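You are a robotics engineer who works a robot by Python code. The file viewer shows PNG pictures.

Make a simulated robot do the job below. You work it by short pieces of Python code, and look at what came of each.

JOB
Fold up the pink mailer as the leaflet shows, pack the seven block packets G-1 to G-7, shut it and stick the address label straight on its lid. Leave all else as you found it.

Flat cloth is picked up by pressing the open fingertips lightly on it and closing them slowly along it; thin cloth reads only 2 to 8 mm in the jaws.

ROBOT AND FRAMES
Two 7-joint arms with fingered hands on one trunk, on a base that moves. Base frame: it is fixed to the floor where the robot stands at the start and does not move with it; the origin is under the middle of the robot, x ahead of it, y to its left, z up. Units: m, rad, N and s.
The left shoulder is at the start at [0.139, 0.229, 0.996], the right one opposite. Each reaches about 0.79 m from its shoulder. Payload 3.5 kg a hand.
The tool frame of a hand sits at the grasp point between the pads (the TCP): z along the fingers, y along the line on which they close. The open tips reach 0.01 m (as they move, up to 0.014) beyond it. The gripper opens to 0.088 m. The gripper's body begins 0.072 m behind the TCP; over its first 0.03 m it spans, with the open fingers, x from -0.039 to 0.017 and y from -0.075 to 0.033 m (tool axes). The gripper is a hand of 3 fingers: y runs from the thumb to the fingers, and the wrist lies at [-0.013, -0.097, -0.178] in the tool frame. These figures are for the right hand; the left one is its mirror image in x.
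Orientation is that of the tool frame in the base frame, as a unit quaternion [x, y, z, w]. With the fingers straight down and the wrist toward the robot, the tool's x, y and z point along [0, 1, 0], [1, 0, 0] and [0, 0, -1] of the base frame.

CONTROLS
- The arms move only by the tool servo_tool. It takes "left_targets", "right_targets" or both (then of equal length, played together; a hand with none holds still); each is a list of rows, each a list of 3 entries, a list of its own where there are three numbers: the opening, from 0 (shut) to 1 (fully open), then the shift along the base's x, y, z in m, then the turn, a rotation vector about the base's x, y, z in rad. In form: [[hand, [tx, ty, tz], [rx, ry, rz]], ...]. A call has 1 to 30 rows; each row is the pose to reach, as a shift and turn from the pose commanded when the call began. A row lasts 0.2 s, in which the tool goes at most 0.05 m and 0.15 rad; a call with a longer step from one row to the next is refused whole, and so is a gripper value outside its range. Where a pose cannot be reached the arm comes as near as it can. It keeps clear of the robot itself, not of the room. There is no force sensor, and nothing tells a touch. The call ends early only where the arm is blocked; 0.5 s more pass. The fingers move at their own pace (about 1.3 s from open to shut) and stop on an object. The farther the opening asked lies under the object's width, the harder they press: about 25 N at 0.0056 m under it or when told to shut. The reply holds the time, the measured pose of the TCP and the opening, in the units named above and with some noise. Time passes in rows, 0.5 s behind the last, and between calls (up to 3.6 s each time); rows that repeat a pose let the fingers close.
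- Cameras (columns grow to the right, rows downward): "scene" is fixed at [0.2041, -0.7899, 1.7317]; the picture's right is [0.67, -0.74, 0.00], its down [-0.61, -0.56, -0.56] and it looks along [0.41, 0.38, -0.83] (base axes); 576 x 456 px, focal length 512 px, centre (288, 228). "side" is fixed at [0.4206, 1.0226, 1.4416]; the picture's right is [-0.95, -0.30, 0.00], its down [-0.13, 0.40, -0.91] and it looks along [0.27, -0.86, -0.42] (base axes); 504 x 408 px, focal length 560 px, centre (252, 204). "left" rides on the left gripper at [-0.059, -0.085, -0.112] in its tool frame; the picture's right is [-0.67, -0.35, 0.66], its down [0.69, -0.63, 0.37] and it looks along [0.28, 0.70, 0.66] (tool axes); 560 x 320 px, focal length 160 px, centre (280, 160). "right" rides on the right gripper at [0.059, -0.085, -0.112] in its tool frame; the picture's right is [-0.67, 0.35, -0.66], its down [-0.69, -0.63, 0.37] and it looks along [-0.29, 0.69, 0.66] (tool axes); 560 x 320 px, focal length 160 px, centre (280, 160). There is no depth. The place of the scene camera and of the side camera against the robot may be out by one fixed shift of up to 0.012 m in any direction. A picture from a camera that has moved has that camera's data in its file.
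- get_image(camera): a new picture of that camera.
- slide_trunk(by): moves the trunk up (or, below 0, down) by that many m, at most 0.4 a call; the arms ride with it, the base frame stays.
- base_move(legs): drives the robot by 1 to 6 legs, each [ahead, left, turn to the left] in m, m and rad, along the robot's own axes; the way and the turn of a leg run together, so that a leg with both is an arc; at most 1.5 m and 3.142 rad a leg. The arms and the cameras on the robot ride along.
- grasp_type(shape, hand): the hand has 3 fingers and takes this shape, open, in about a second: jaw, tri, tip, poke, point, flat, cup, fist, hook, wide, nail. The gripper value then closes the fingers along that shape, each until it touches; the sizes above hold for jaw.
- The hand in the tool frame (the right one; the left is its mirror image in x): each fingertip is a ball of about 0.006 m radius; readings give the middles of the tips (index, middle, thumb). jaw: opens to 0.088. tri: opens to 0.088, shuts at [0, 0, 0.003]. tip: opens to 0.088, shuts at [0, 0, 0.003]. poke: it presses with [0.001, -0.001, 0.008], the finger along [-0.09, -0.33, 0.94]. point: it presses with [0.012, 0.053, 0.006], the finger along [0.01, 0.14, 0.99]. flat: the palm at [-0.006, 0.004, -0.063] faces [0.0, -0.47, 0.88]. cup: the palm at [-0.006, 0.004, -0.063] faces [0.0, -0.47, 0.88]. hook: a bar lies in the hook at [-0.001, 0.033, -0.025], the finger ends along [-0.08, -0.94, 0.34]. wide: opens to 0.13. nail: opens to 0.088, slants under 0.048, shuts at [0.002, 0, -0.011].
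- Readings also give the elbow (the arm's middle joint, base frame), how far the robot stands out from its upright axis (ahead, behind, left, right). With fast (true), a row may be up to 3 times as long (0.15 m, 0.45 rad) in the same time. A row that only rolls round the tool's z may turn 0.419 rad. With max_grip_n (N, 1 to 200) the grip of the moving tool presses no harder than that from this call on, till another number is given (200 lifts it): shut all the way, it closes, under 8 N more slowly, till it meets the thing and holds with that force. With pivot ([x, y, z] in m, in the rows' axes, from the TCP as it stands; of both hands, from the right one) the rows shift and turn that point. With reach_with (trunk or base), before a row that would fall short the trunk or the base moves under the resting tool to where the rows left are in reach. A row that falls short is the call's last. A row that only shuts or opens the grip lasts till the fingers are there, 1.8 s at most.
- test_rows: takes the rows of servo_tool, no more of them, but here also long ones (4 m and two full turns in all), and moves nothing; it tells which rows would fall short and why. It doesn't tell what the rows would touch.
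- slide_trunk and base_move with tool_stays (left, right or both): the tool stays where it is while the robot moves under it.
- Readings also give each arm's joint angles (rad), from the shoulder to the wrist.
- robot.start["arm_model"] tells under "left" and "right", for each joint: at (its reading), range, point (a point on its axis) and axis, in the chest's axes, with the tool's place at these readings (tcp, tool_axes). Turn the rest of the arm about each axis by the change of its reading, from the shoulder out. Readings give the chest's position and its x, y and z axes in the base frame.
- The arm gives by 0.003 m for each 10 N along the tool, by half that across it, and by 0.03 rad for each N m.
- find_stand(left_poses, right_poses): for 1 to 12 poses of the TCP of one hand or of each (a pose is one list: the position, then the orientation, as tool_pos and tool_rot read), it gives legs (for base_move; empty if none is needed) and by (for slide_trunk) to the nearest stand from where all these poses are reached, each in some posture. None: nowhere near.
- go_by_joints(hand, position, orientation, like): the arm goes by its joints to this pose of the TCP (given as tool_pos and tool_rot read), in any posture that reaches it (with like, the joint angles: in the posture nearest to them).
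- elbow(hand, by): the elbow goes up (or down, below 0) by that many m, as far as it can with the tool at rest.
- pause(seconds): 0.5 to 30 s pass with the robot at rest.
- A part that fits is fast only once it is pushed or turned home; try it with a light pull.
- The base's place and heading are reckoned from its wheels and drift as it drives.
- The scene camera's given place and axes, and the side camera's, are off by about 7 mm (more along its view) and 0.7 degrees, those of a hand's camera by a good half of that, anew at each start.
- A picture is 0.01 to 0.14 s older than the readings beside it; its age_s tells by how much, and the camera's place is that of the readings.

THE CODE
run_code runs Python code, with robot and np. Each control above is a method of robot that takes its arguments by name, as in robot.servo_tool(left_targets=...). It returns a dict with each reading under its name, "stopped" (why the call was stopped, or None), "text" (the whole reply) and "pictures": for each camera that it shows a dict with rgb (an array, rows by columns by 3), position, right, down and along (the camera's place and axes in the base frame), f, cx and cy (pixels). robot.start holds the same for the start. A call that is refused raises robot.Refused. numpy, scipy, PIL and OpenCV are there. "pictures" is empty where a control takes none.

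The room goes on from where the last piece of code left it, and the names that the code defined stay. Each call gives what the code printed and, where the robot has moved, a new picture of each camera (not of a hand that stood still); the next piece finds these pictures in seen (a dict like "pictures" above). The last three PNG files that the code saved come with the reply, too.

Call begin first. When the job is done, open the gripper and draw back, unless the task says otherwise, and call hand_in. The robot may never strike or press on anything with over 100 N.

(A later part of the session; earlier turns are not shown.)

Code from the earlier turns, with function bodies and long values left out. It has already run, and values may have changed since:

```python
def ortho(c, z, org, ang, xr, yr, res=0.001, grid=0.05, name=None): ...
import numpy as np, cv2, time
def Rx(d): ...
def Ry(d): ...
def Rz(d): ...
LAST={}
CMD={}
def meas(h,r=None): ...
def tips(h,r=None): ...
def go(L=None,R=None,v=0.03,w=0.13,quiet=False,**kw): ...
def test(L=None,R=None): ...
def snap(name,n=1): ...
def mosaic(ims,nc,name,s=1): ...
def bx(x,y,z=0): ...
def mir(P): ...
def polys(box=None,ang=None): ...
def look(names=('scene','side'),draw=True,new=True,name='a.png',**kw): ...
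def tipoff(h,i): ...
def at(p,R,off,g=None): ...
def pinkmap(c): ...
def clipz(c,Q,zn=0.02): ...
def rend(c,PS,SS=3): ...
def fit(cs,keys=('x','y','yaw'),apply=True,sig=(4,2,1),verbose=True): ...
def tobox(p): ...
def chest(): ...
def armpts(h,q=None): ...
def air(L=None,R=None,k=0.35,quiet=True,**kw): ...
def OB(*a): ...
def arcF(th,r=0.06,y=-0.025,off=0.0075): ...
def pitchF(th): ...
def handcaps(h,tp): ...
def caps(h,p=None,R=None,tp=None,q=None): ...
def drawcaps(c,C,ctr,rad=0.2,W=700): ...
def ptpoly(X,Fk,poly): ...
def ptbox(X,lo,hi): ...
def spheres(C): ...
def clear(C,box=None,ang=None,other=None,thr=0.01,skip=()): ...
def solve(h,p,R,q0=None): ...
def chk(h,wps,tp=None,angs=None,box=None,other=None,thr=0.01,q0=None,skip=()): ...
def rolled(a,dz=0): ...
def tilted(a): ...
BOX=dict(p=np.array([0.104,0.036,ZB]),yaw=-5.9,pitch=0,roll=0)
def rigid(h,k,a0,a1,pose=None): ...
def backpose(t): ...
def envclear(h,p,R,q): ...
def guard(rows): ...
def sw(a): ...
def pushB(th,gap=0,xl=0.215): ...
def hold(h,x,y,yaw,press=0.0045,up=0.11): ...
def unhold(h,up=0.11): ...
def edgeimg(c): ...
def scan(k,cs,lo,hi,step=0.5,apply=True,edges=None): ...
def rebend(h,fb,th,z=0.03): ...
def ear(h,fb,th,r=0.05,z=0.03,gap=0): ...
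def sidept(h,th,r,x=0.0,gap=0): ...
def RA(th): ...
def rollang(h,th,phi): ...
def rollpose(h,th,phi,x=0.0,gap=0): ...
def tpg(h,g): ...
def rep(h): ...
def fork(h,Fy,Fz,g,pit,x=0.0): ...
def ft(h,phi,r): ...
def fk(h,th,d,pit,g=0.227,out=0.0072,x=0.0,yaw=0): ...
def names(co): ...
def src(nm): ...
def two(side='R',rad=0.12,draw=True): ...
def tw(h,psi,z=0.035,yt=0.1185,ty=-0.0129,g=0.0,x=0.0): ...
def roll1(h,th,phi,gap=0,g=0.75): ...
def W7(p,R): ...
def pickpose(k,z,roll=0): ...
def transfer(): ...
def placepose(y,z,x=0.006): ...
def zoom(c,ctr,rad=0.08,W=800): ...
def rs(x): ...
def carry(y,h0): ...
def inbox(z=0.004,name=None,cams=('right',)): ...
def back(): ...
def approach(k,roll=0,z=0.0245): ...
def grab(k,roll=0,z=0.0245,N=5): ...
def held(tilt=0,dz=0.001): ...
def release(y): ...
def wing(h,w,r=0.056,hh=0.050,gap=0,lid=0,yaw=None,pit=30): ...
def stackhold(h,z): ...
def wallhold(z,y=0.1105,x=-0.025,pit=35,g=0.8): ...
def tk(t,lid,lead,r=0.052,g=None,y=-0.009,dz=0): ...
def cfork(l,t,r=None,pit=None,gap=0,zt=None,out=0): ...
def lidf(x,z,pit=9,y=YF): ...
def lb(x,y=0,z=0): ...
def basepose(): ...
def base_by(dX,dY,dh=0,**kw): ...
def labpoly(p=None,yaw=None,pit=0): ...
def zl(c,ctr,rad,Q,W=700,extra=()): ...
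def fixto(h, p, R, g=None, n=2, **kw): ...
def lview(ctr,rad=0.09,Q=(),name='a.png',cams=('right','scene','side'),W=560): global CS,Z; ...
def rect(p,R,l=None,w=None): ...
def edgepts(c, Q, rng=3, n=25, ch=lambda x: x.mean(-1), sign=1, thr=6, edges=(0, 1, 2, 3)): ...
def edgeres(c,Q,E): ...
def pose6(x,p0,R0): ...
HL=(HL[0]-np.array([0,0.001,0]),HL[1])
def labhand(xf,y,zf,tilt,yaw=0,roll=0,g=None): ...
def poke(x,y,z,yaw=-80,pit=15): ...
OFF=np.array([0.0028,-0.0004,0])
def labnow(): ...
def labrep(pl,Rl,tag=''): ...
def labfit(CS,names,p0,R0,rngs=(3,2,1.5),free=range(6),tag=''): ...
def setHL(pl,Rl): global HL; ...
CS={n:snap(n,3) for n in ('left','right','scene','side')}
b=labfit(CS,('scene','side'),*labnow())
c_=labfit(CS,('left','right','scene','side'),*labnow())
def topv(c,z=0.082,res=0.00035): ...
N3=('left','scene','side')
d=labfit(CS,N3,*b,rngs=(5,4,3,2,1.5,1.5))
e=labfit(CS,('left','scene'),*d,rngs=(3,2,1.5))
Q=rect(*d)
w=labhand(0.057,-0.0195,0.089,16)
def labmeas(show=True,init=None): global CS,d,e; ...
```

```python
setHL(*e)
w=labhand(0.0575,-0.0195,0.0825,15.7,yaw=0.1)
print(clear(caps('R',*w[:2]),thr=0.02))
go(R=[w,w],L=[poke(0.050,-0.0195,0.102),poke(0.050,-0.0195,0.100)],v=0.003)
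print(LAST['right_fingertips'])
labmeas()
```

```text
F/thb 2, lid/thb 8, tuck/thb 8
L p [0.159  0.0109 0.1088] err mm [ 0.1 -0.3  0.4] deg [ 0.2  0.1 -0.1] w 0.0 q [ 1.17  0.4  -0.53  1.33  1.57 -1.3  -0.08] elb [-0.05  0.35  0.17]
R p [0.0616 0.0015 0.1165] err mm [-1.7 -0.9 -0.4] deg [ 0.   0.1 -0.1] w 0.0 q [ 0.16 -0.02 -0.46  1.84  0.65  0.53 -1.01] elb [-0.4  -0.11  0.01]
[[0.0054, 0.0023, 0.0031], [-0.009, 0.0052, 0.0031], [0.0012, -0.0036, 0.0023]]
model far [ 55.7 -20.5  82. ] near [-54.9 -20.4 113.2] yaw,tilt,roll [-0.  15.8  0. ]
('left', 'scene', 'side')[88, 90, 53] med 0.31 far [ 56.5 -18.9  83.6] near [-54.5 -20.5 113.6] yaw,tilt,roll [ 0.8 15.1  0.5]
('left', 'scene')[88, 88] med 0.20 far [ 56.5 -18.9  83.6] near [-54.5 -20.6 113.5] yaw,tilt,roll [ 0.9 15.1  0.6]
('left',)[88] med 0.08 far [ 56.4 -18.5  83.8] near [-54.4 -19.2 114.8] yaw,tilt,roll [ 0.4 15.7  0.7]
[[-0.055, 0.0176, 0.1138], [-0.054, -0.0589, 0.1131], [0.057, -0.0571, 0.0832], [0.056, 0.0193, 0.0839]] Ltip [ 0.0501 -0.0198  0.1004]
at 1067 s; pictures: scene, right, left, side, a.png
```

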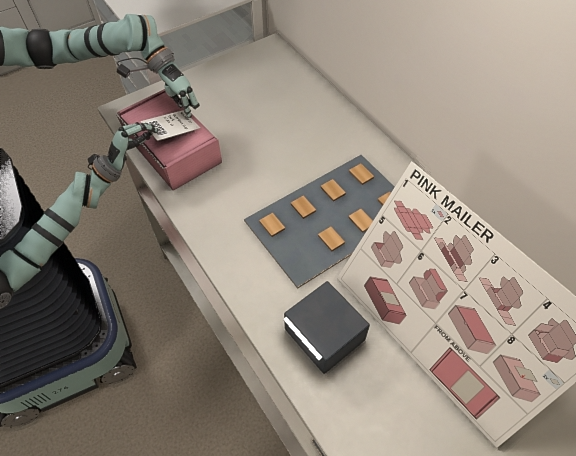

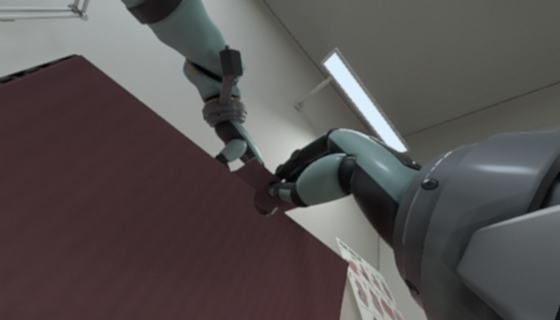

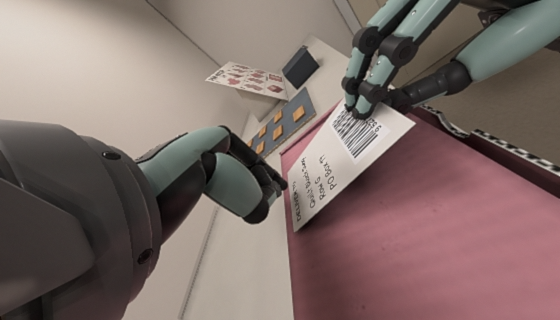

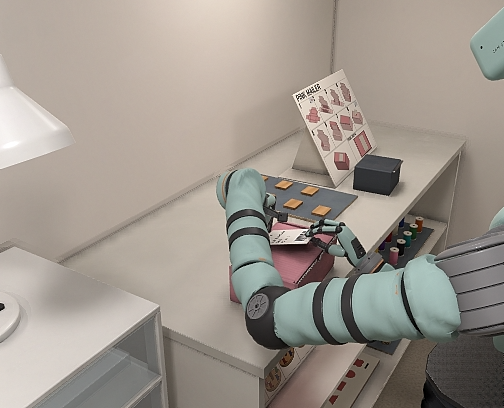

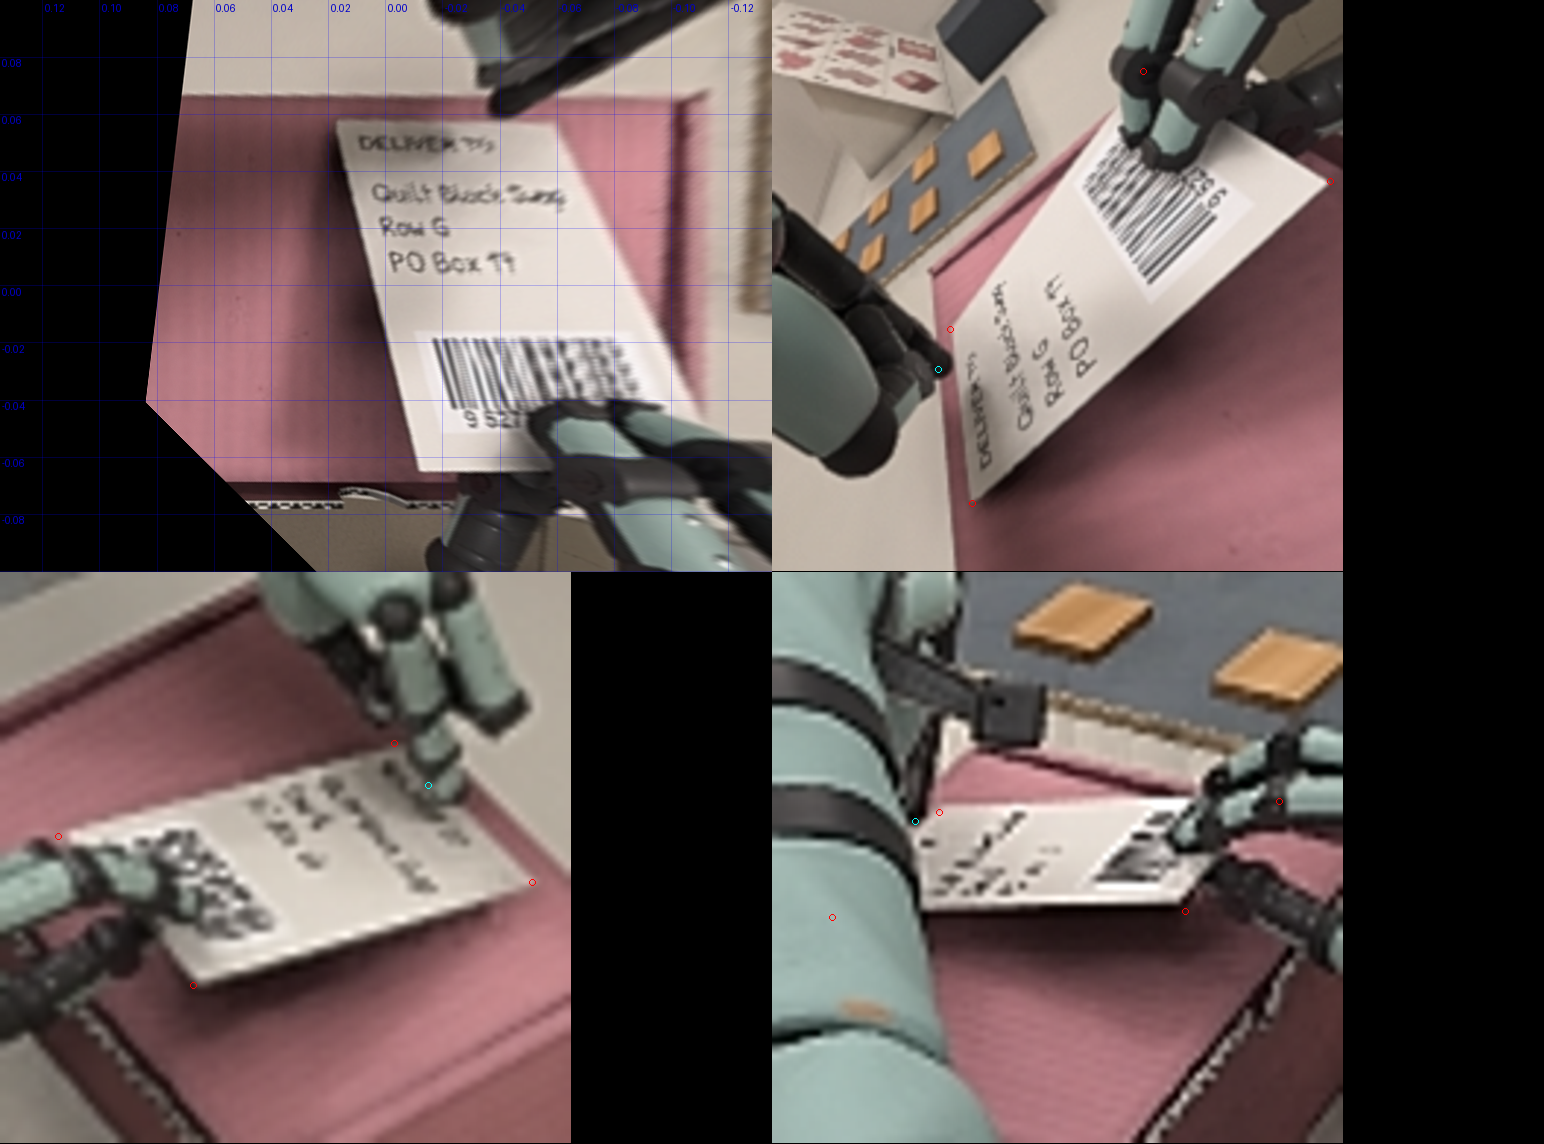

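```python
wR=(CMD['R'][0].copy(),CMD['R'][1].copy(),0.0)
go(R=[wR,wR],L=[poke(0.0495,-0.0195,0.094),poke(0.0495,-0.0195,0.089)],v=0.002)
print(LAST['right_fingertips'],LAST['left_fingertips'])
labmeas(init=e)
```

```text
L p [0.1599 0.0097 0.0977] err mm [ 1.5 -1.4  0.3] deg [ 0.   0.  -0.1] w 0.0 q [ 1.15  0.39 -0.53  1.32  1.56 -1.28 -0.11] elb [-0.06  0.35  0.17]
R p [0.0614 0.0013 0.1165] err mm [-1.8 -1.  -0.4] deg [-0.   0.1  0.2] w 0.0 q [ 0.16 -0.02 -0.46  1.85  0.65  0.53 -1.01] elb [-0.4  -0.11  0.01]
[[0.0056, 0.0027, 0.0021], [-0.009, 0.0052, 0.0031], [0.0012, -0.0036, 0.0023]] [[-0.0021, 0.0005, 0.0023], [0.0082, -0.0036, -0.0403], [-0.0054, -0.0037, -0.0339]]
('left', 'scene', 'side')[82, 84, 63] med 0.30 far [ 55.6 -20.8  82.7] near [-54.8 -20.8 115.1] yaw,tilt,roll [ 0.  16.4 -0.1]
('left', 'scene')[82, 83] med 0.12 far [ 55.6 -20.7  82.6] near [-54.8 -21.1 114.8] yaw,tilt,roll [ 0.2 16.2  0. ]
('left',)[82] med 0.09 far [ 55.5 -21.   82.6] near [-54.9 -21.2 114.6] yaw,tilt,roll [ 0.1 16.2 -0.1]
[[-0.0549, 0.0172, 0.1148], [-0.0547, -0.0593, 0.1148], [0.0557, -0.059, 0.0826], [0.0555, 0.0175, 0.0826]] Ltip [ 0.0509 -0.021   0.0893]
at 1069 s; pictures: scene, left, side, a.png
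```

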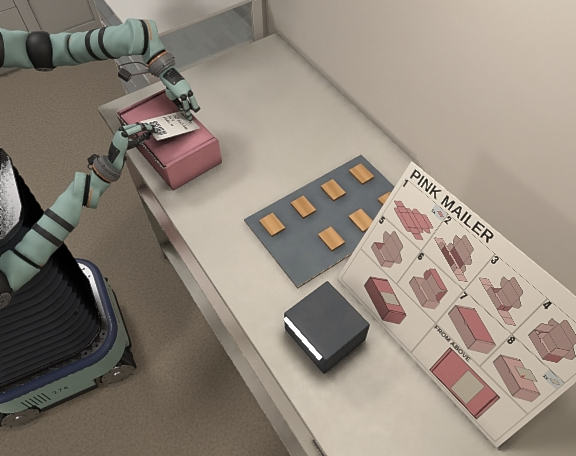

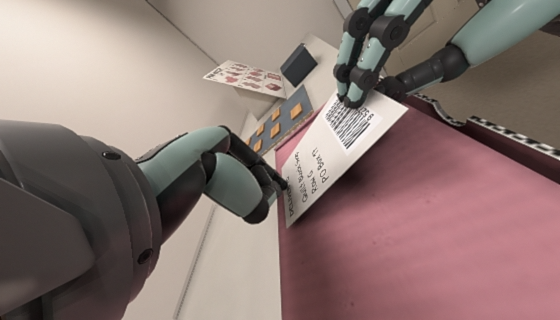

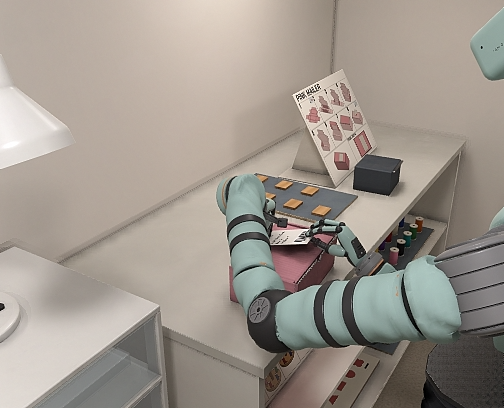

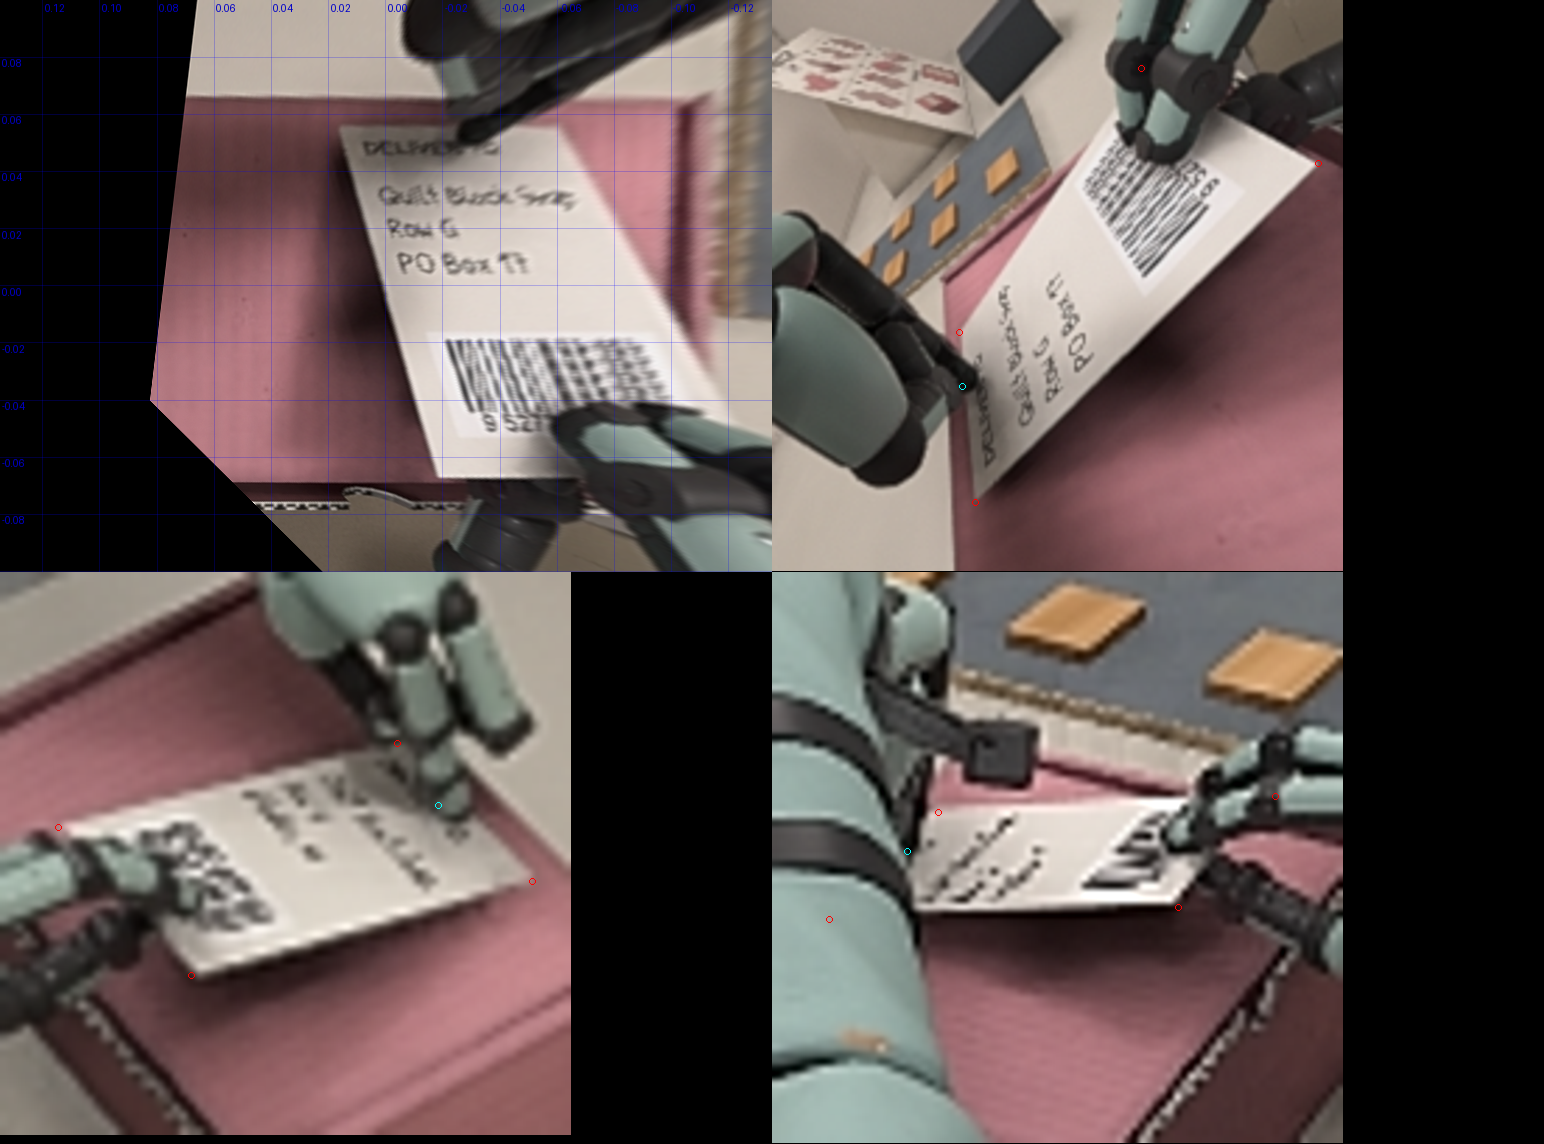

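```python
go(R=[wR],L=[poke(0.0485,-0.0195,0.087)],v=0.002)
print(LAST['left_fingertips'],tobox(tips('L')[0]).round(4))
yv=wR[1][:,1]
wL=poke(0.0485,-0.0195,0.087)
go(R=[(wR[0]+yv*0.002,wR[1],0.06),(wR[0]+yv*0.0045,wR[1],0.12),(wR[0]+yv*0.006,wR[1],0.14),(None,),(None,)],L=[wL]*5)
print(LAST['right_fingertips'],tobox(tips('R')).round(4).tolist())
labmeas(init=e)
```

```text
L p [0.1585 0.0103 0.0977] err mm [ 1.1 -0.7  2.3] deg [ 0.  -0.3  0.1] w 0.0 q [ 1.14  0.38 -0.51  1.32  1.54 -1.3  -0.11] elb [-0.06  0.35  0.17]
R p [0.0613 0.0015 0.1165] err mm [-2.  -0.9 -0.4] deg [-0.1  0.   0. ] w 0.0 q [ 0.16 -0.02 -0.46  1.84  0.65  0.53 -1.01] elb [-0.4  -0.11  0.  ]
[[-0.002, 0.0005, 0.0037], [0.0082, -0.0036, -0.0403], [-0.0054, -0.0037, -0.0339]] [ 0.0497 -0.0206  0.0879]
L p [0.1585 0.01   0.0974] err mm [ 1.1 -1.   2. ] deg [-0.  -0.2  0.1] w 0.0 q [ 1.14  0.38 -0.51  1.32  1.54 -1.3  -0.11] elb [-0.06  0.35  0.17]
R p [0.0645 0.0013 0.1241] err mm [ 0.5 -0.6  1.3] deg [ 0.   0.1 -0.1] w 0.015 q [ 0.16 -0.03 -0.45  1.86  0.66  0.5  -1.02] elb [-0.39 -0.11  0.01]
[[0.0053, 0.0111, 0.0046], [-0.0094, 0.012, 0.0031], [0.0002, -0.0163, 0.0028]] [[-0.0367, -0.0162, 0.1286], [-0.039, -0.0308, 0.1284], [-0.0422, -0.0185, 0.1014]]
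('left', 'scene', 'side')[65, 84, 73] med 0.19 far [ 56.6 -21.4  83.1] near [-54.9 -21.7 111.4] yaw,tilt,roll [ 0.2 14.2  0.7]
('left', 'scene')[90, 82] med 0.12 far [ 56.4 -20.1  82.9] near [-55.2 -20.6 110.6] yaw,tilt,roll [ 0.3 13.9 -0.6]
('left',)[90] med 0.08 far [ 56.6 -18.9  83.6] near [-54.9 -19.1 111.8] yaw,tilt,roll [ 0.1 14.2 -0.2]
[[-0.0555, 0.0176, 0.1102], [-0.055, -0.0589, 0.111], [0.0567, -0.0583, 0.0833], [0.0561, 0.0181, 0.0825]] Ltip [ 0.0497 -0.0209  0.0877]
at 1071 s; pictures: scene, right, side, a.png
```

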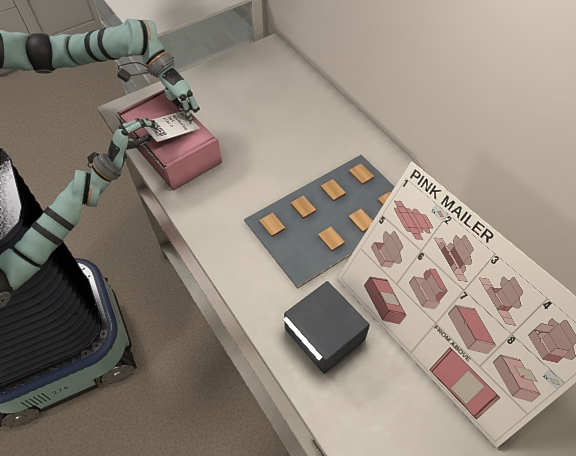

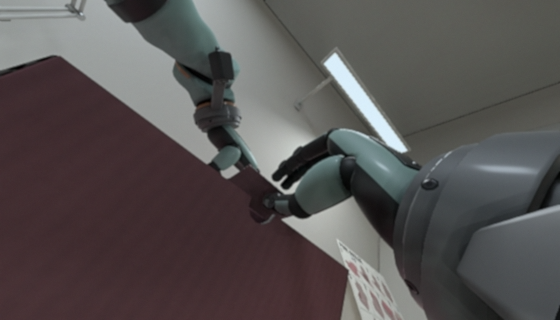

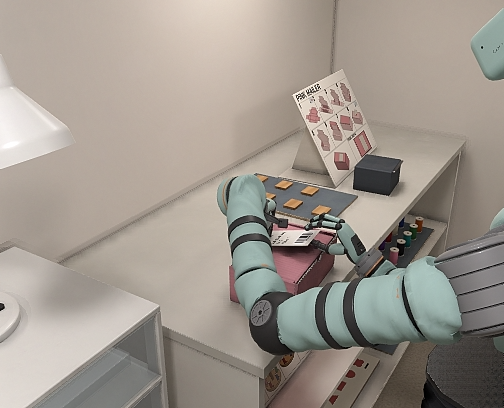

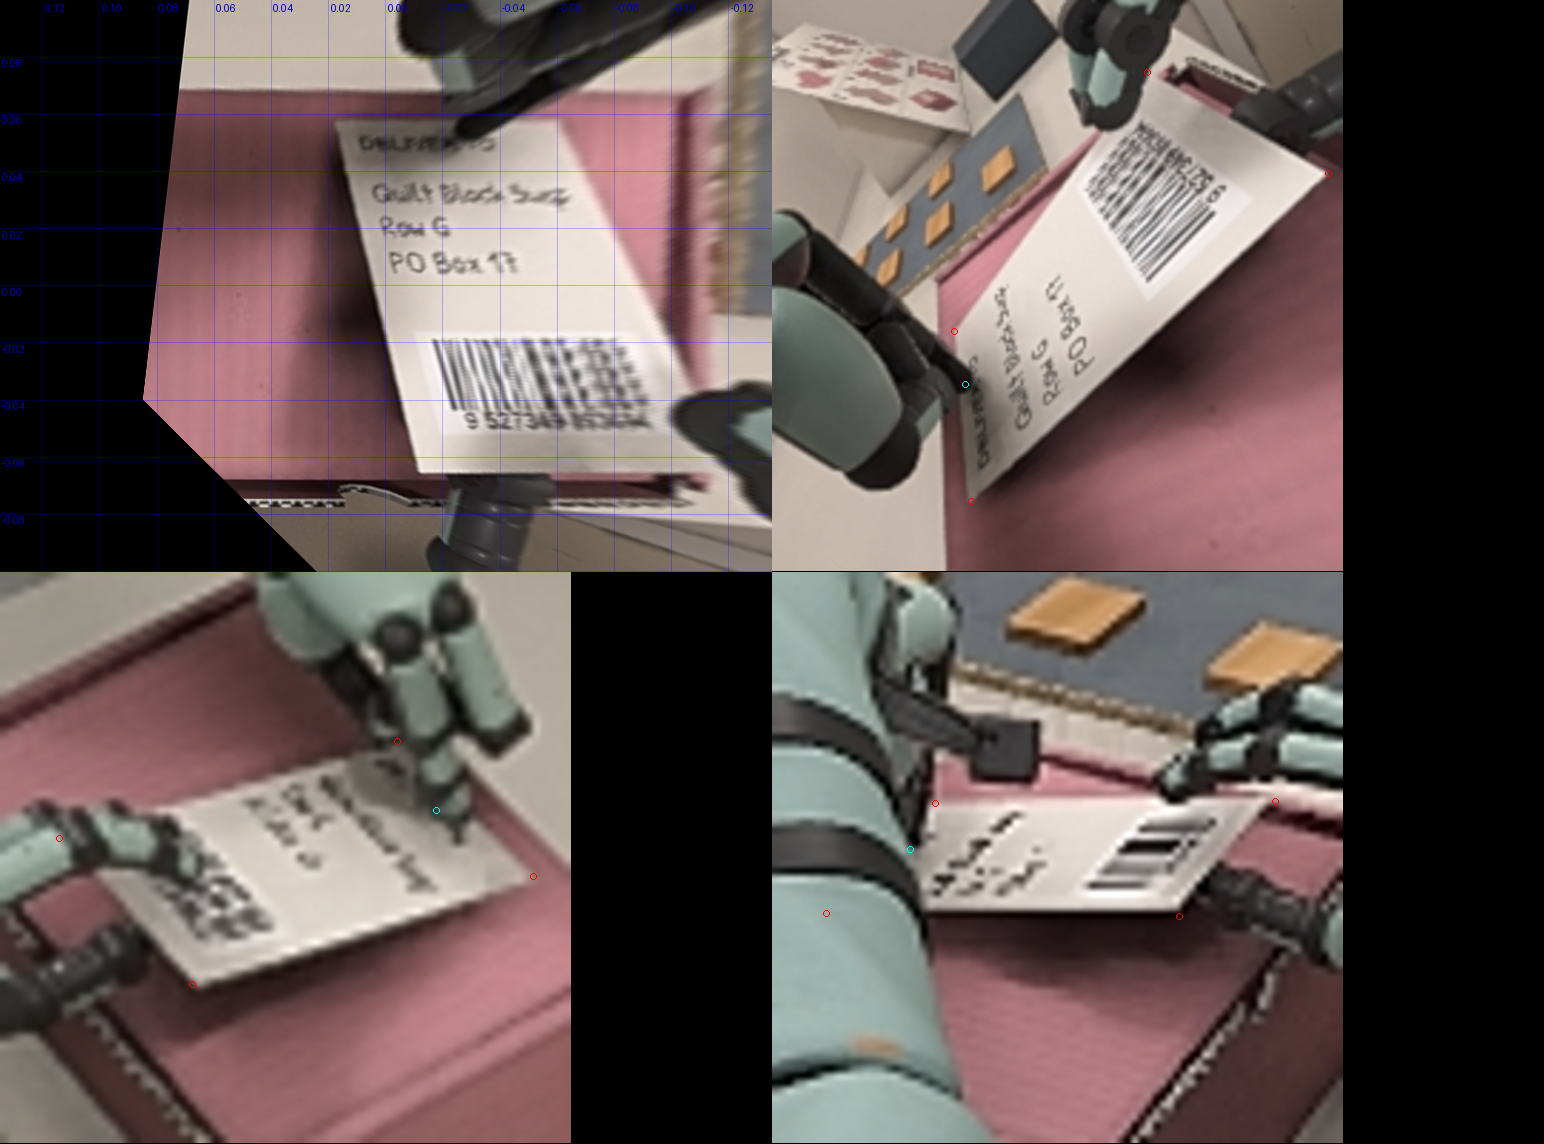

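```python
p0,R0,_=CMD['R'];p0=p0.copy();B_=Rz(BOX['yaw'])
wr=[(p0+B_@np.array([dx,0,dz]),R0) for dx,dz in [(-0.004,0.0005),(-0.009,-0.001),(-0.014,-0.003),(-0.020,-0.005),(-0.027,-0.005),(-0.04,-0.003)]]
wl_=[wL,wL,poke(0.0485,-0.0195,0.0865),poke(0.0485,-0.0195,0.086),poke(0.0485,-0.0195,0.086),poke(0.0485,-0.0195,0.086)]
go(R=wr,L=wl_,v=0.003)
print(tobox(tips('R')).round(4).tolist())
flat=(bx(-0.058,-0.02,0.0805),Rz(BOX['yaw'])@Ry(-1.5))
labmeas(init=flat)
```

```text
L p [0.1577 0.0098 0.0962] err mm [ 0.3 -1.2  1.8] deg [ 0.1 -0.2  0.1] w 0.0 q [ 1.14  0.38 -0.51  1.32  1.54 -1.3  -0.11] elb [-0.06  0.35  0.17]
R p [ 0.0224 -0.0018  0.1187] err mm [-1.7 -0.3 -1.1] deg [ 0.   0.1 -0.1] w 0.0128 q [ 0.04  0.02 -0.52  1.96  0.65  0.54 -1.04] elb [-0.43 -0.12  0.01]
[[-0.0797, -0.016, 0.1245], [-0.0812, -0.0304, 0.123], [-0.085, -0.0184, 0.0985]]
('left', 'scene', 'side')[93, 95, 72] med 0.25 far [ 55.9 -19.8  82.3] near [-59.  -19.5  77.7] yaw,tilt,roll [-0.1 -2.3 -0.1]
('left', 'scene')[93, 95] med 0.10 far [ 55.8 -19.8  82.4] near [-59.1 -19.7  77.3] yaw,tilt,roll [-0.  -2.5 -0.2]
('left',)[93] med 0.02 far [ 55.9 -19.6  82.6] near [-59.  -19.4  77.7] yaw,tilt,roll [-0.1 -2.4 -0.1]
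[[-0.0591, 0.0185, 0.0772], [-0.0591, -0.058, 0.0775], [0.0558, -0.058, 0.0826], [0.0558, 0.0185, 0.0823]] Ltip [ 0.0474 -0.0188  0.0877]
at 1075 s; pictures: scene, right, side, a.png
```

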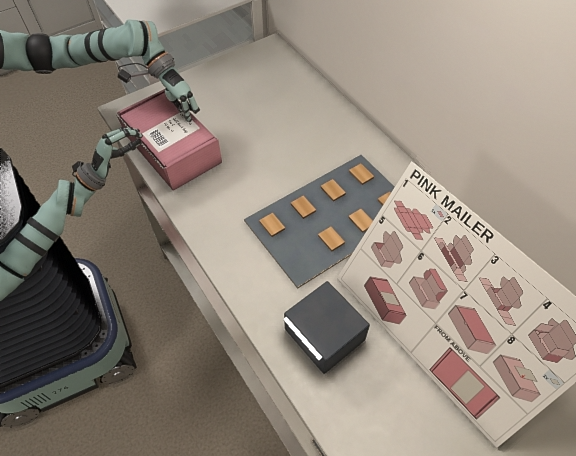

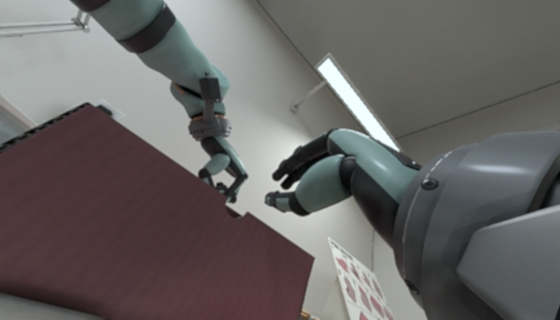

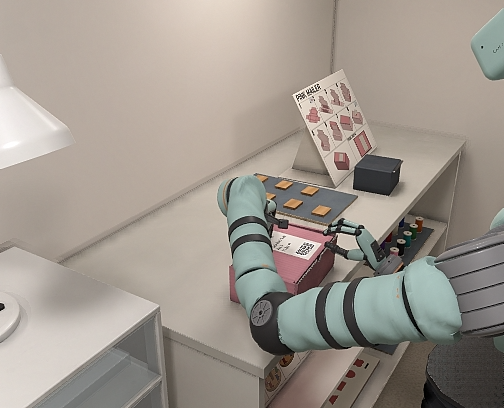

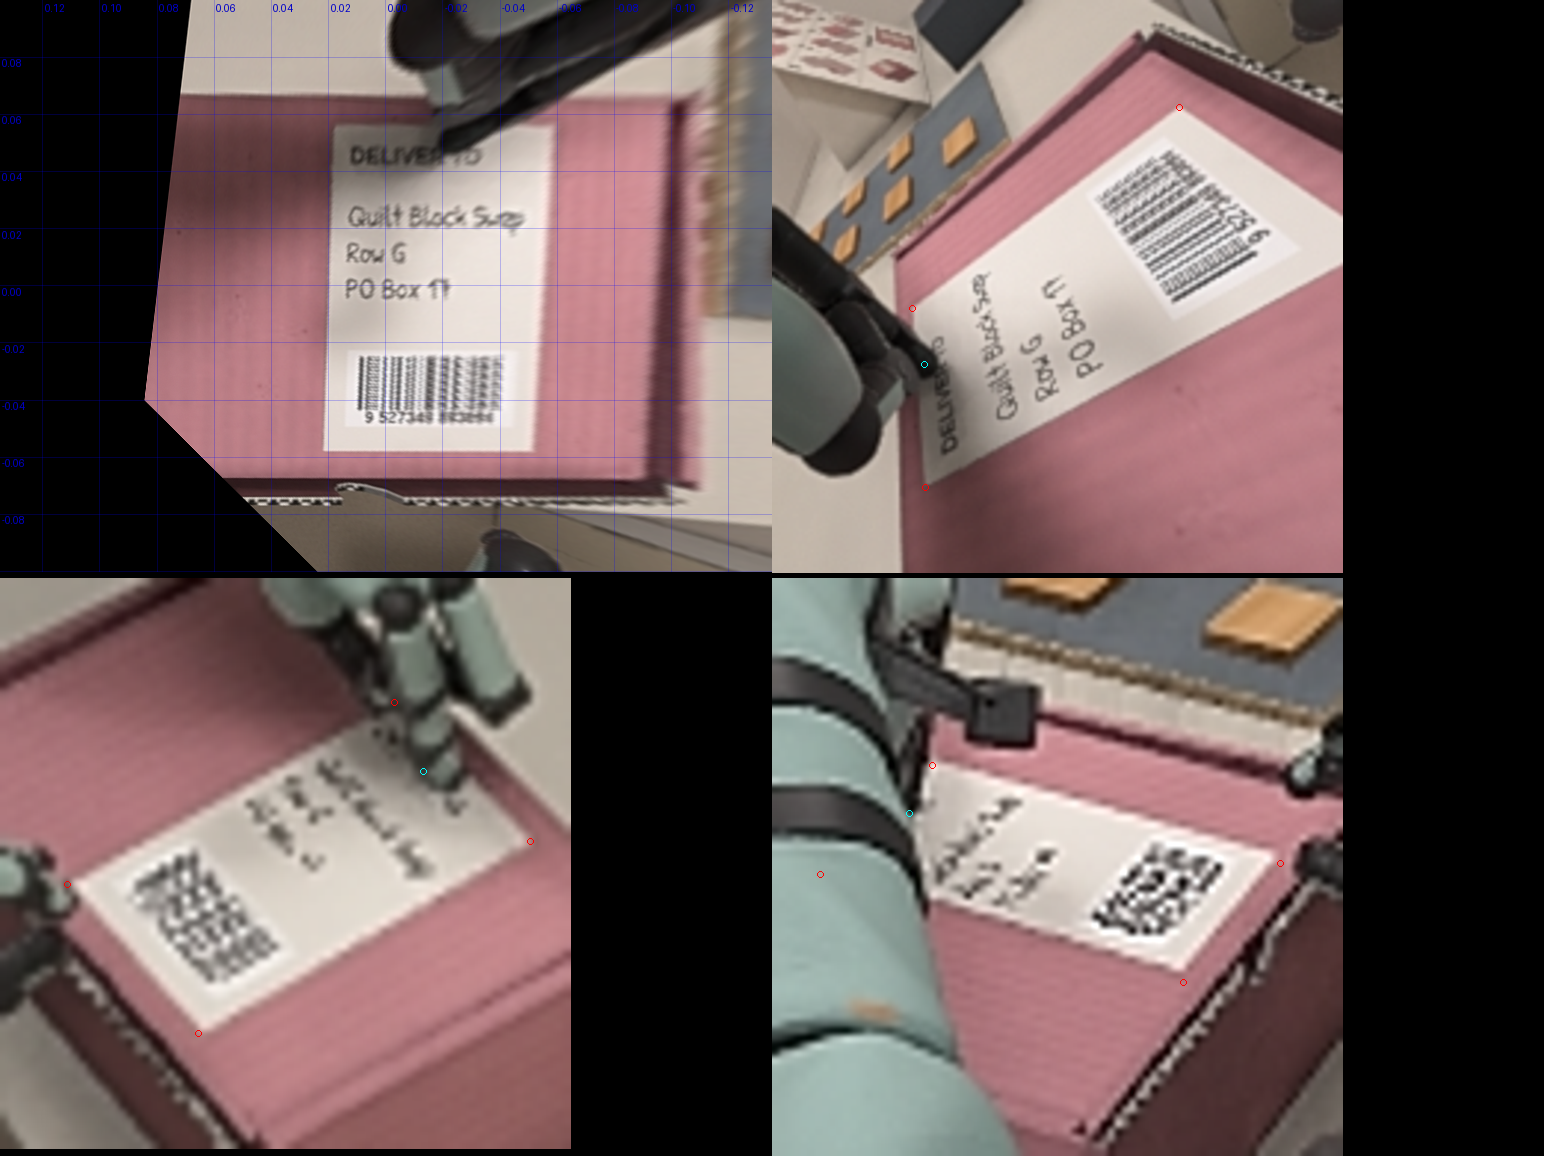

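```python
p0,R0,_=CMD['R']
go(R=[(p0+B_@np.array([-0.02,0,0.02]),R0),(p0+B_@np.array([-0.03,-0.16,0.05]),R0,0.3)],v=0.025,quiet=True)
def zs(x): return 0.0800+0.043*x+0.0053
def tap(x,y,dep=0.004,hold=4):
    go(L=[poke(x,y,zs(x)+0.012)],v=0.02,quiet=True)
    go(L=[poke(x,y,zs(x)+0.002),poke(x,y,zs(x)-dep)]+[(None,)]*hold,v=0.004,quiet=True)
    t=tobox(tips('L')[0]);print((x,y),'tip',t.round(4),'z err mm',round((meas('L')[0]-CMD['L'][0])[2]*1000,1))
    go(L=[poke(x,y,zs(x)+0.012)],v=0.006,quiet=True)
go(L=[poke(0.0485,-0.0195,0.084)]+[(None,)]*3+[poke(0.0485,-0.0195,0.10)],v=0.005)
tap(0.0,-0.02,0.005,6)
labmeas(init=e)
```

```text
L p [0.1573 0.0099 0.1088] err mm [-0.1 -1.1  0.4] deg [ 0.2 -0.2 -0.2] w 0.0 q [ 1.16  0.39 -0.51  1.34  1.56 -1.32 -0.08] elb [-0.06  0.35  0.17]
(0.0, -0.02) tip [-0.0001 -0.0207  0.0845] z err mm 4.8
('left', 'scene', 'side')[81, 95, 51] med 0.20 far [ 55.8 -20.2  82.5] near [-59.  -20.2  77.3] yaw,tilt,roll [-0.  -2.6 -0.6]
('left', 'scene')[81, 95] med 0.19 far [ 55.8 -20.2  82.5] near [-59.1 -20.2  77.2] yaw,tilt,roll [-0.  -2.6 -0.5]
('left',)[81] med 0.02 far [ 55.4 -19.8  82.6] near [-59.6 -19.1  78.6] yaw,tilt,roll [-0.4 -2.  -0.1]
[[-0.059, 0.0181, 0.0769], [-0.0591, -0.0584, 0.0775], [0.0558, -0.0585, 0.0828], [0.0559, 0.018, 0.0821]] Ltip [ 0.0019 -0.0211  0.0964]
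at 1085 s; pictures: scene, right, left, side, a.png
```

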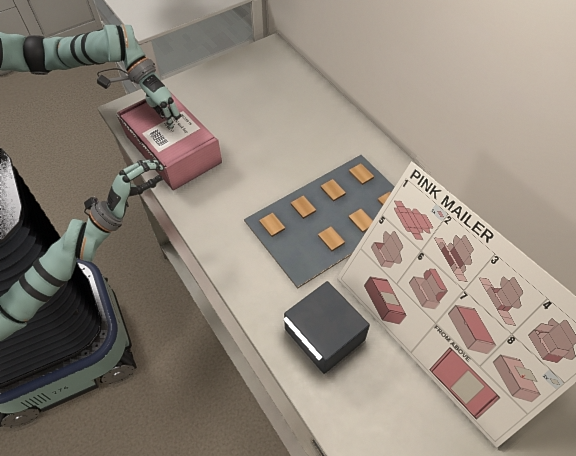

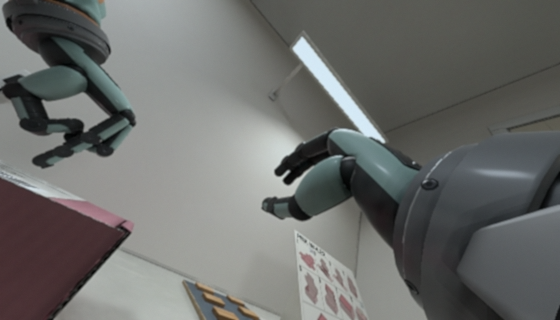

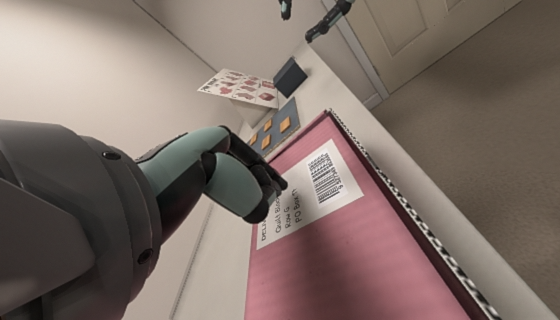

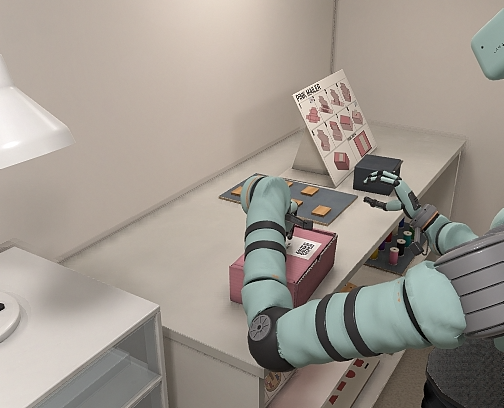

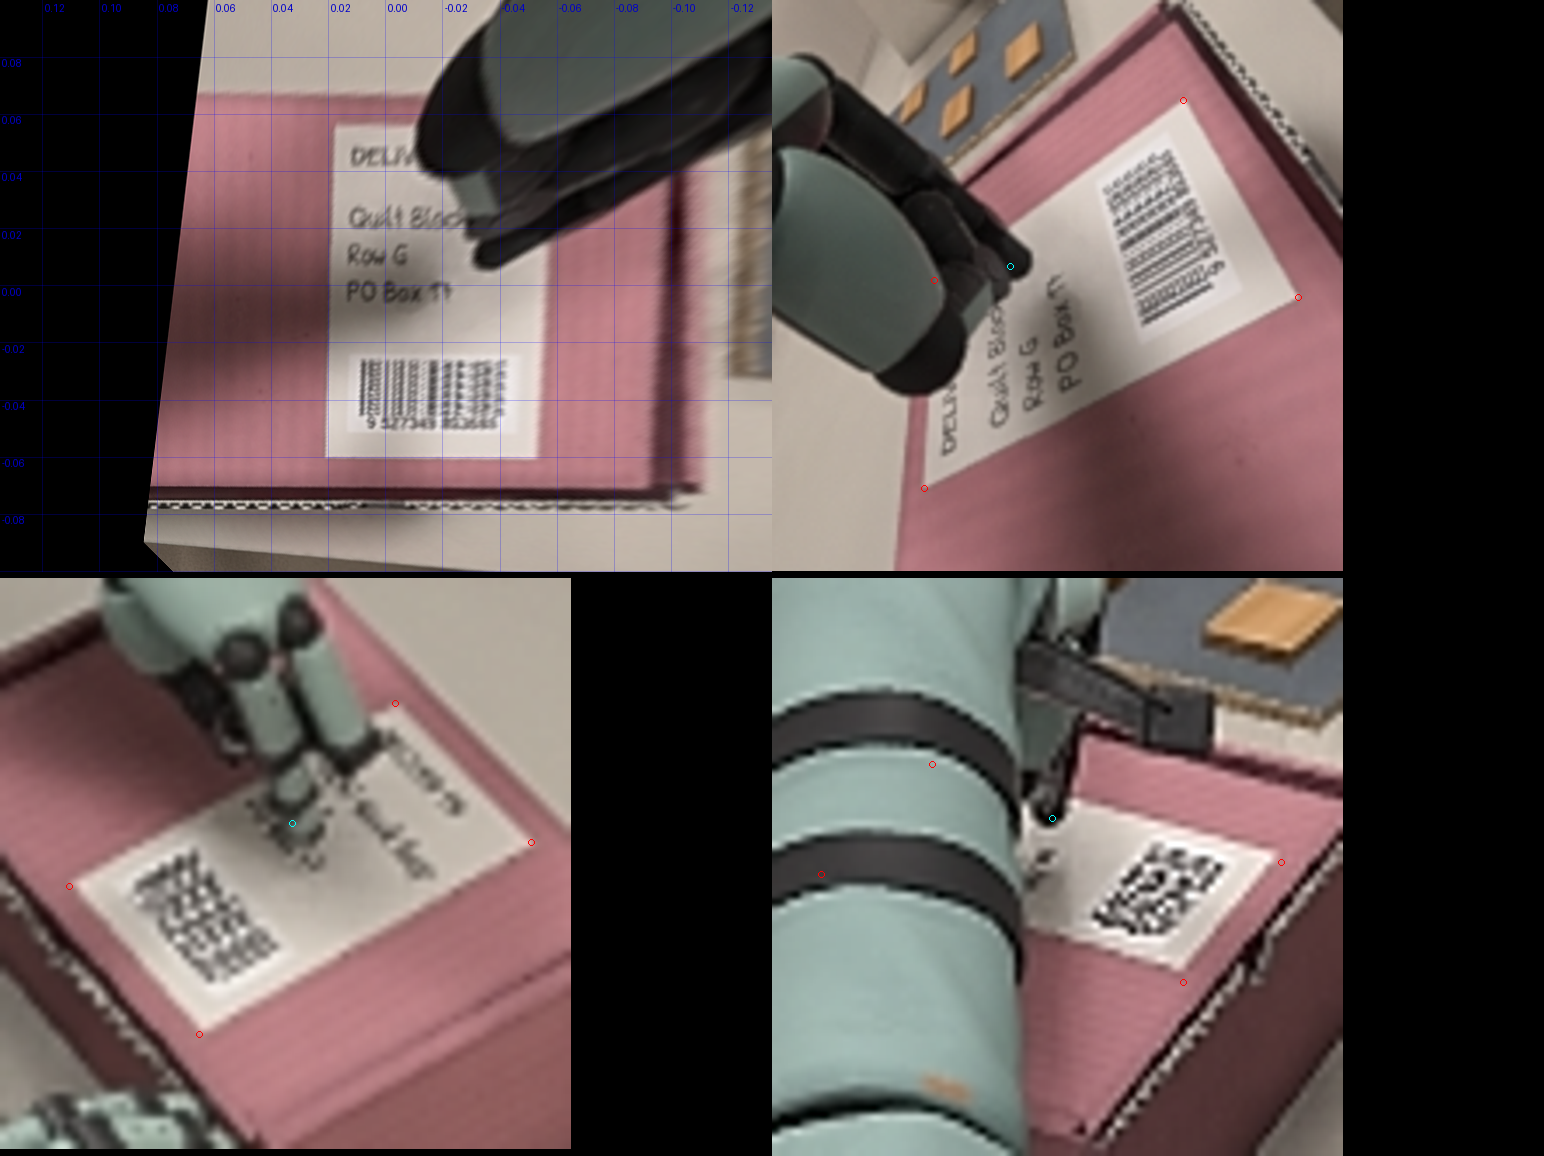

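```python
for x,y in [(0.0,0.008),(0.044,0.008),(0.044,-0.047),(0.0,-0.047),(-0.047,-0.047),(-0.047,-0.02),(-0.047,0.008),(-0.024,-0.02),(0.022,-0.02)]:
    tap(x,y,0.004,3)
go(L=[poke(0.03,0.03,0.13)],v=0.02)
labmeas(init=e)
```

```text
(0.0, 0.008) tip [0.0005 0.0085 0.0854] z err mm 4.4
(0.044, 0.008) tip [0.0446 0.0072 0.0854] z err mm 2.6
(0.044, -0.047) tip [ 0.0433 -0.0465  0.0852] z err mm 2.4
(0.0, -0.047) tip [-0.0008 -0.0489  0.0848] z err mm 3.9
(-0.047, -0.047) tip [-0.045  -0.0495  0.0836] z err mm 2.9
(-0.047, -0.02) tip [-0.0466 -0.0214  0.0834] z err mm 4.1
(-0.047, 0.008) tip [-0.0475  0.007   0.0832] z err mm 4.3
(-0.024, -0.02) tip [-0.0229 -0.0202  0.0834] z err mm 4.4
(0.022, -0.02) tip [ 0.0217 -0.0211  0.0857] z err mm 3.2
L p [0.1364 0.0581 0.1385] err mm [ 1.5 -0.8  0.1] deg [ 0.2 -0.2 -0.2] w 0.0 q [ 1.1   0.55 -0.49  1.57  1.65 -1.39  0.04] elb [-0.06  0.39  0.17]
('left', 'scene', 'side')[100, 100, 84] med 0.20 far [ 56.3 -20.2  81.5] near [-58.6 -19.9  77.7] yaw,tilt,roll [-0.2 -1.9 -0.3]
('left', 'scene')[100, 100] med 0.10 far [ 55.6 -20.1  81.8] near [-59.3 -19.9  77.3] yaw,tilt,roll [-0.1 -2.2 -0.2]
('left',)[100] med 0.01 far [ 55.5 -19.8  82. ] near [-59.4 -19.1  78.1] yaw,tilt,roll [-0.3 -1.9 -0. ]
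[[-0.0592, 0.0184, 0.0772], [-0.0593, -0.0581, 0.0775], [0.0556, -0.0583, 0.0819], [0.0557, 0.0182, 0.0817]] Ltip [0.0318 0.0294 0.1298]
at 1119 s; pictures: scene, left, side, a.png
```

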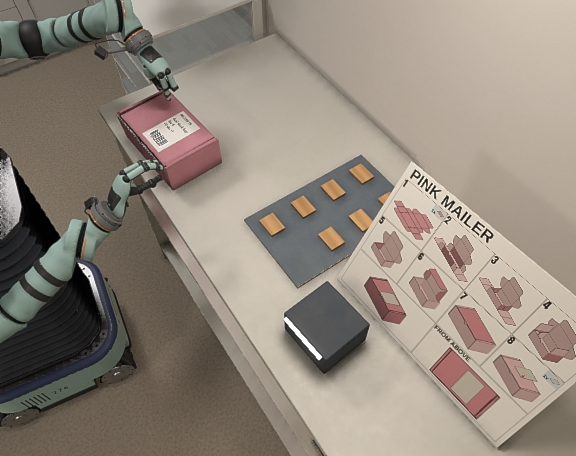

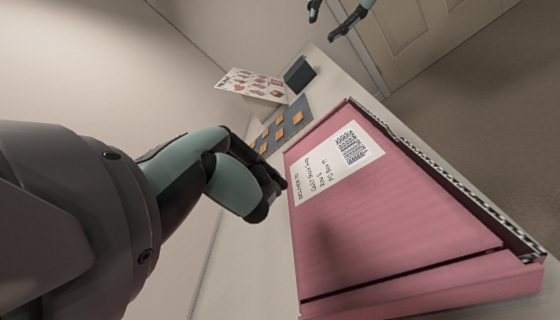

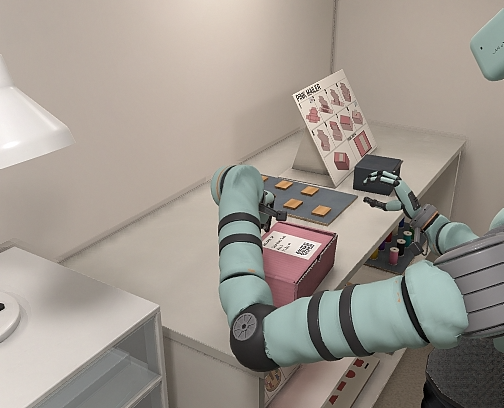

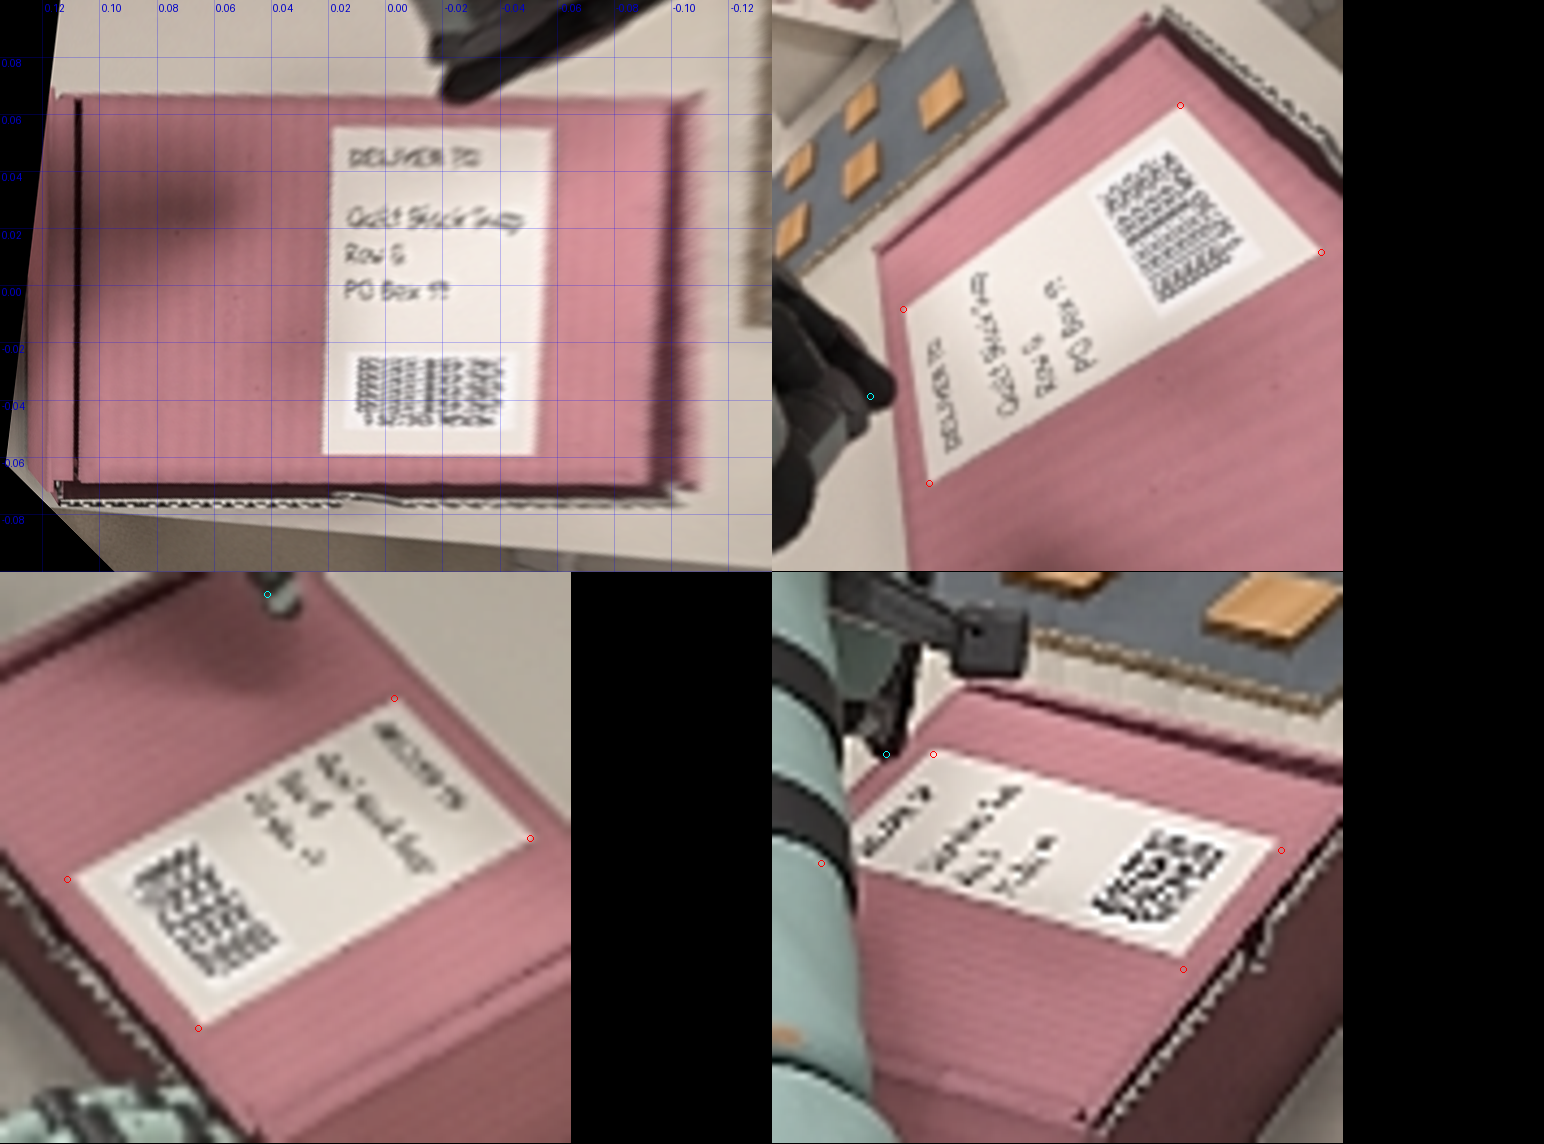

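```python
def rpress(z,x=-0.03,y=-0.085,pit=40): return at(bx(x,y,z),OB(20,pit),[0,0,0.003],0.02)
wr=[(bx(-0.09,-0.16,0.17),OB(10,65),0.02),rpress(0.14,x=-0.05,y=-0.11),rpress(0.105)]
chk('R',wr+[rpress(0.084)],tp=tpg('R',0.02),thr=0.02,other=caps('L',*poke(0,-0.025,0.085)[:2]))
test(R=wr);
```

```text
0  [ 0.2  0.1  0.2  2.3  1.1 -0.7 -0.5] 
1  [ 0.4  0.1  0.1  2.2  1.  -1.4  0.1] 
2  [ 0.4  0.   0.   2.1  0.9 -1.2 -0.1] lid/tip2 14, TR/tip2 18, IR/tip2 18
3  [ 0.4  0.   0.   2.1  0.9 -1.2 -0.1] F/thb 5, lid/tip2 -7, tuck/thb 7, eFR/thb 11, SR/thb 8, TR/thb 4, IR/thb 4, WR/tip2 7
every row is in reach
right fingertips at the last pose, as now bent (base frame): [[0.636, -0.046, 0.898], [0.638, -0.06, 0.899], [0.606, -0.056, 0.875]]
at 1119 s; pictures: scene, side
```

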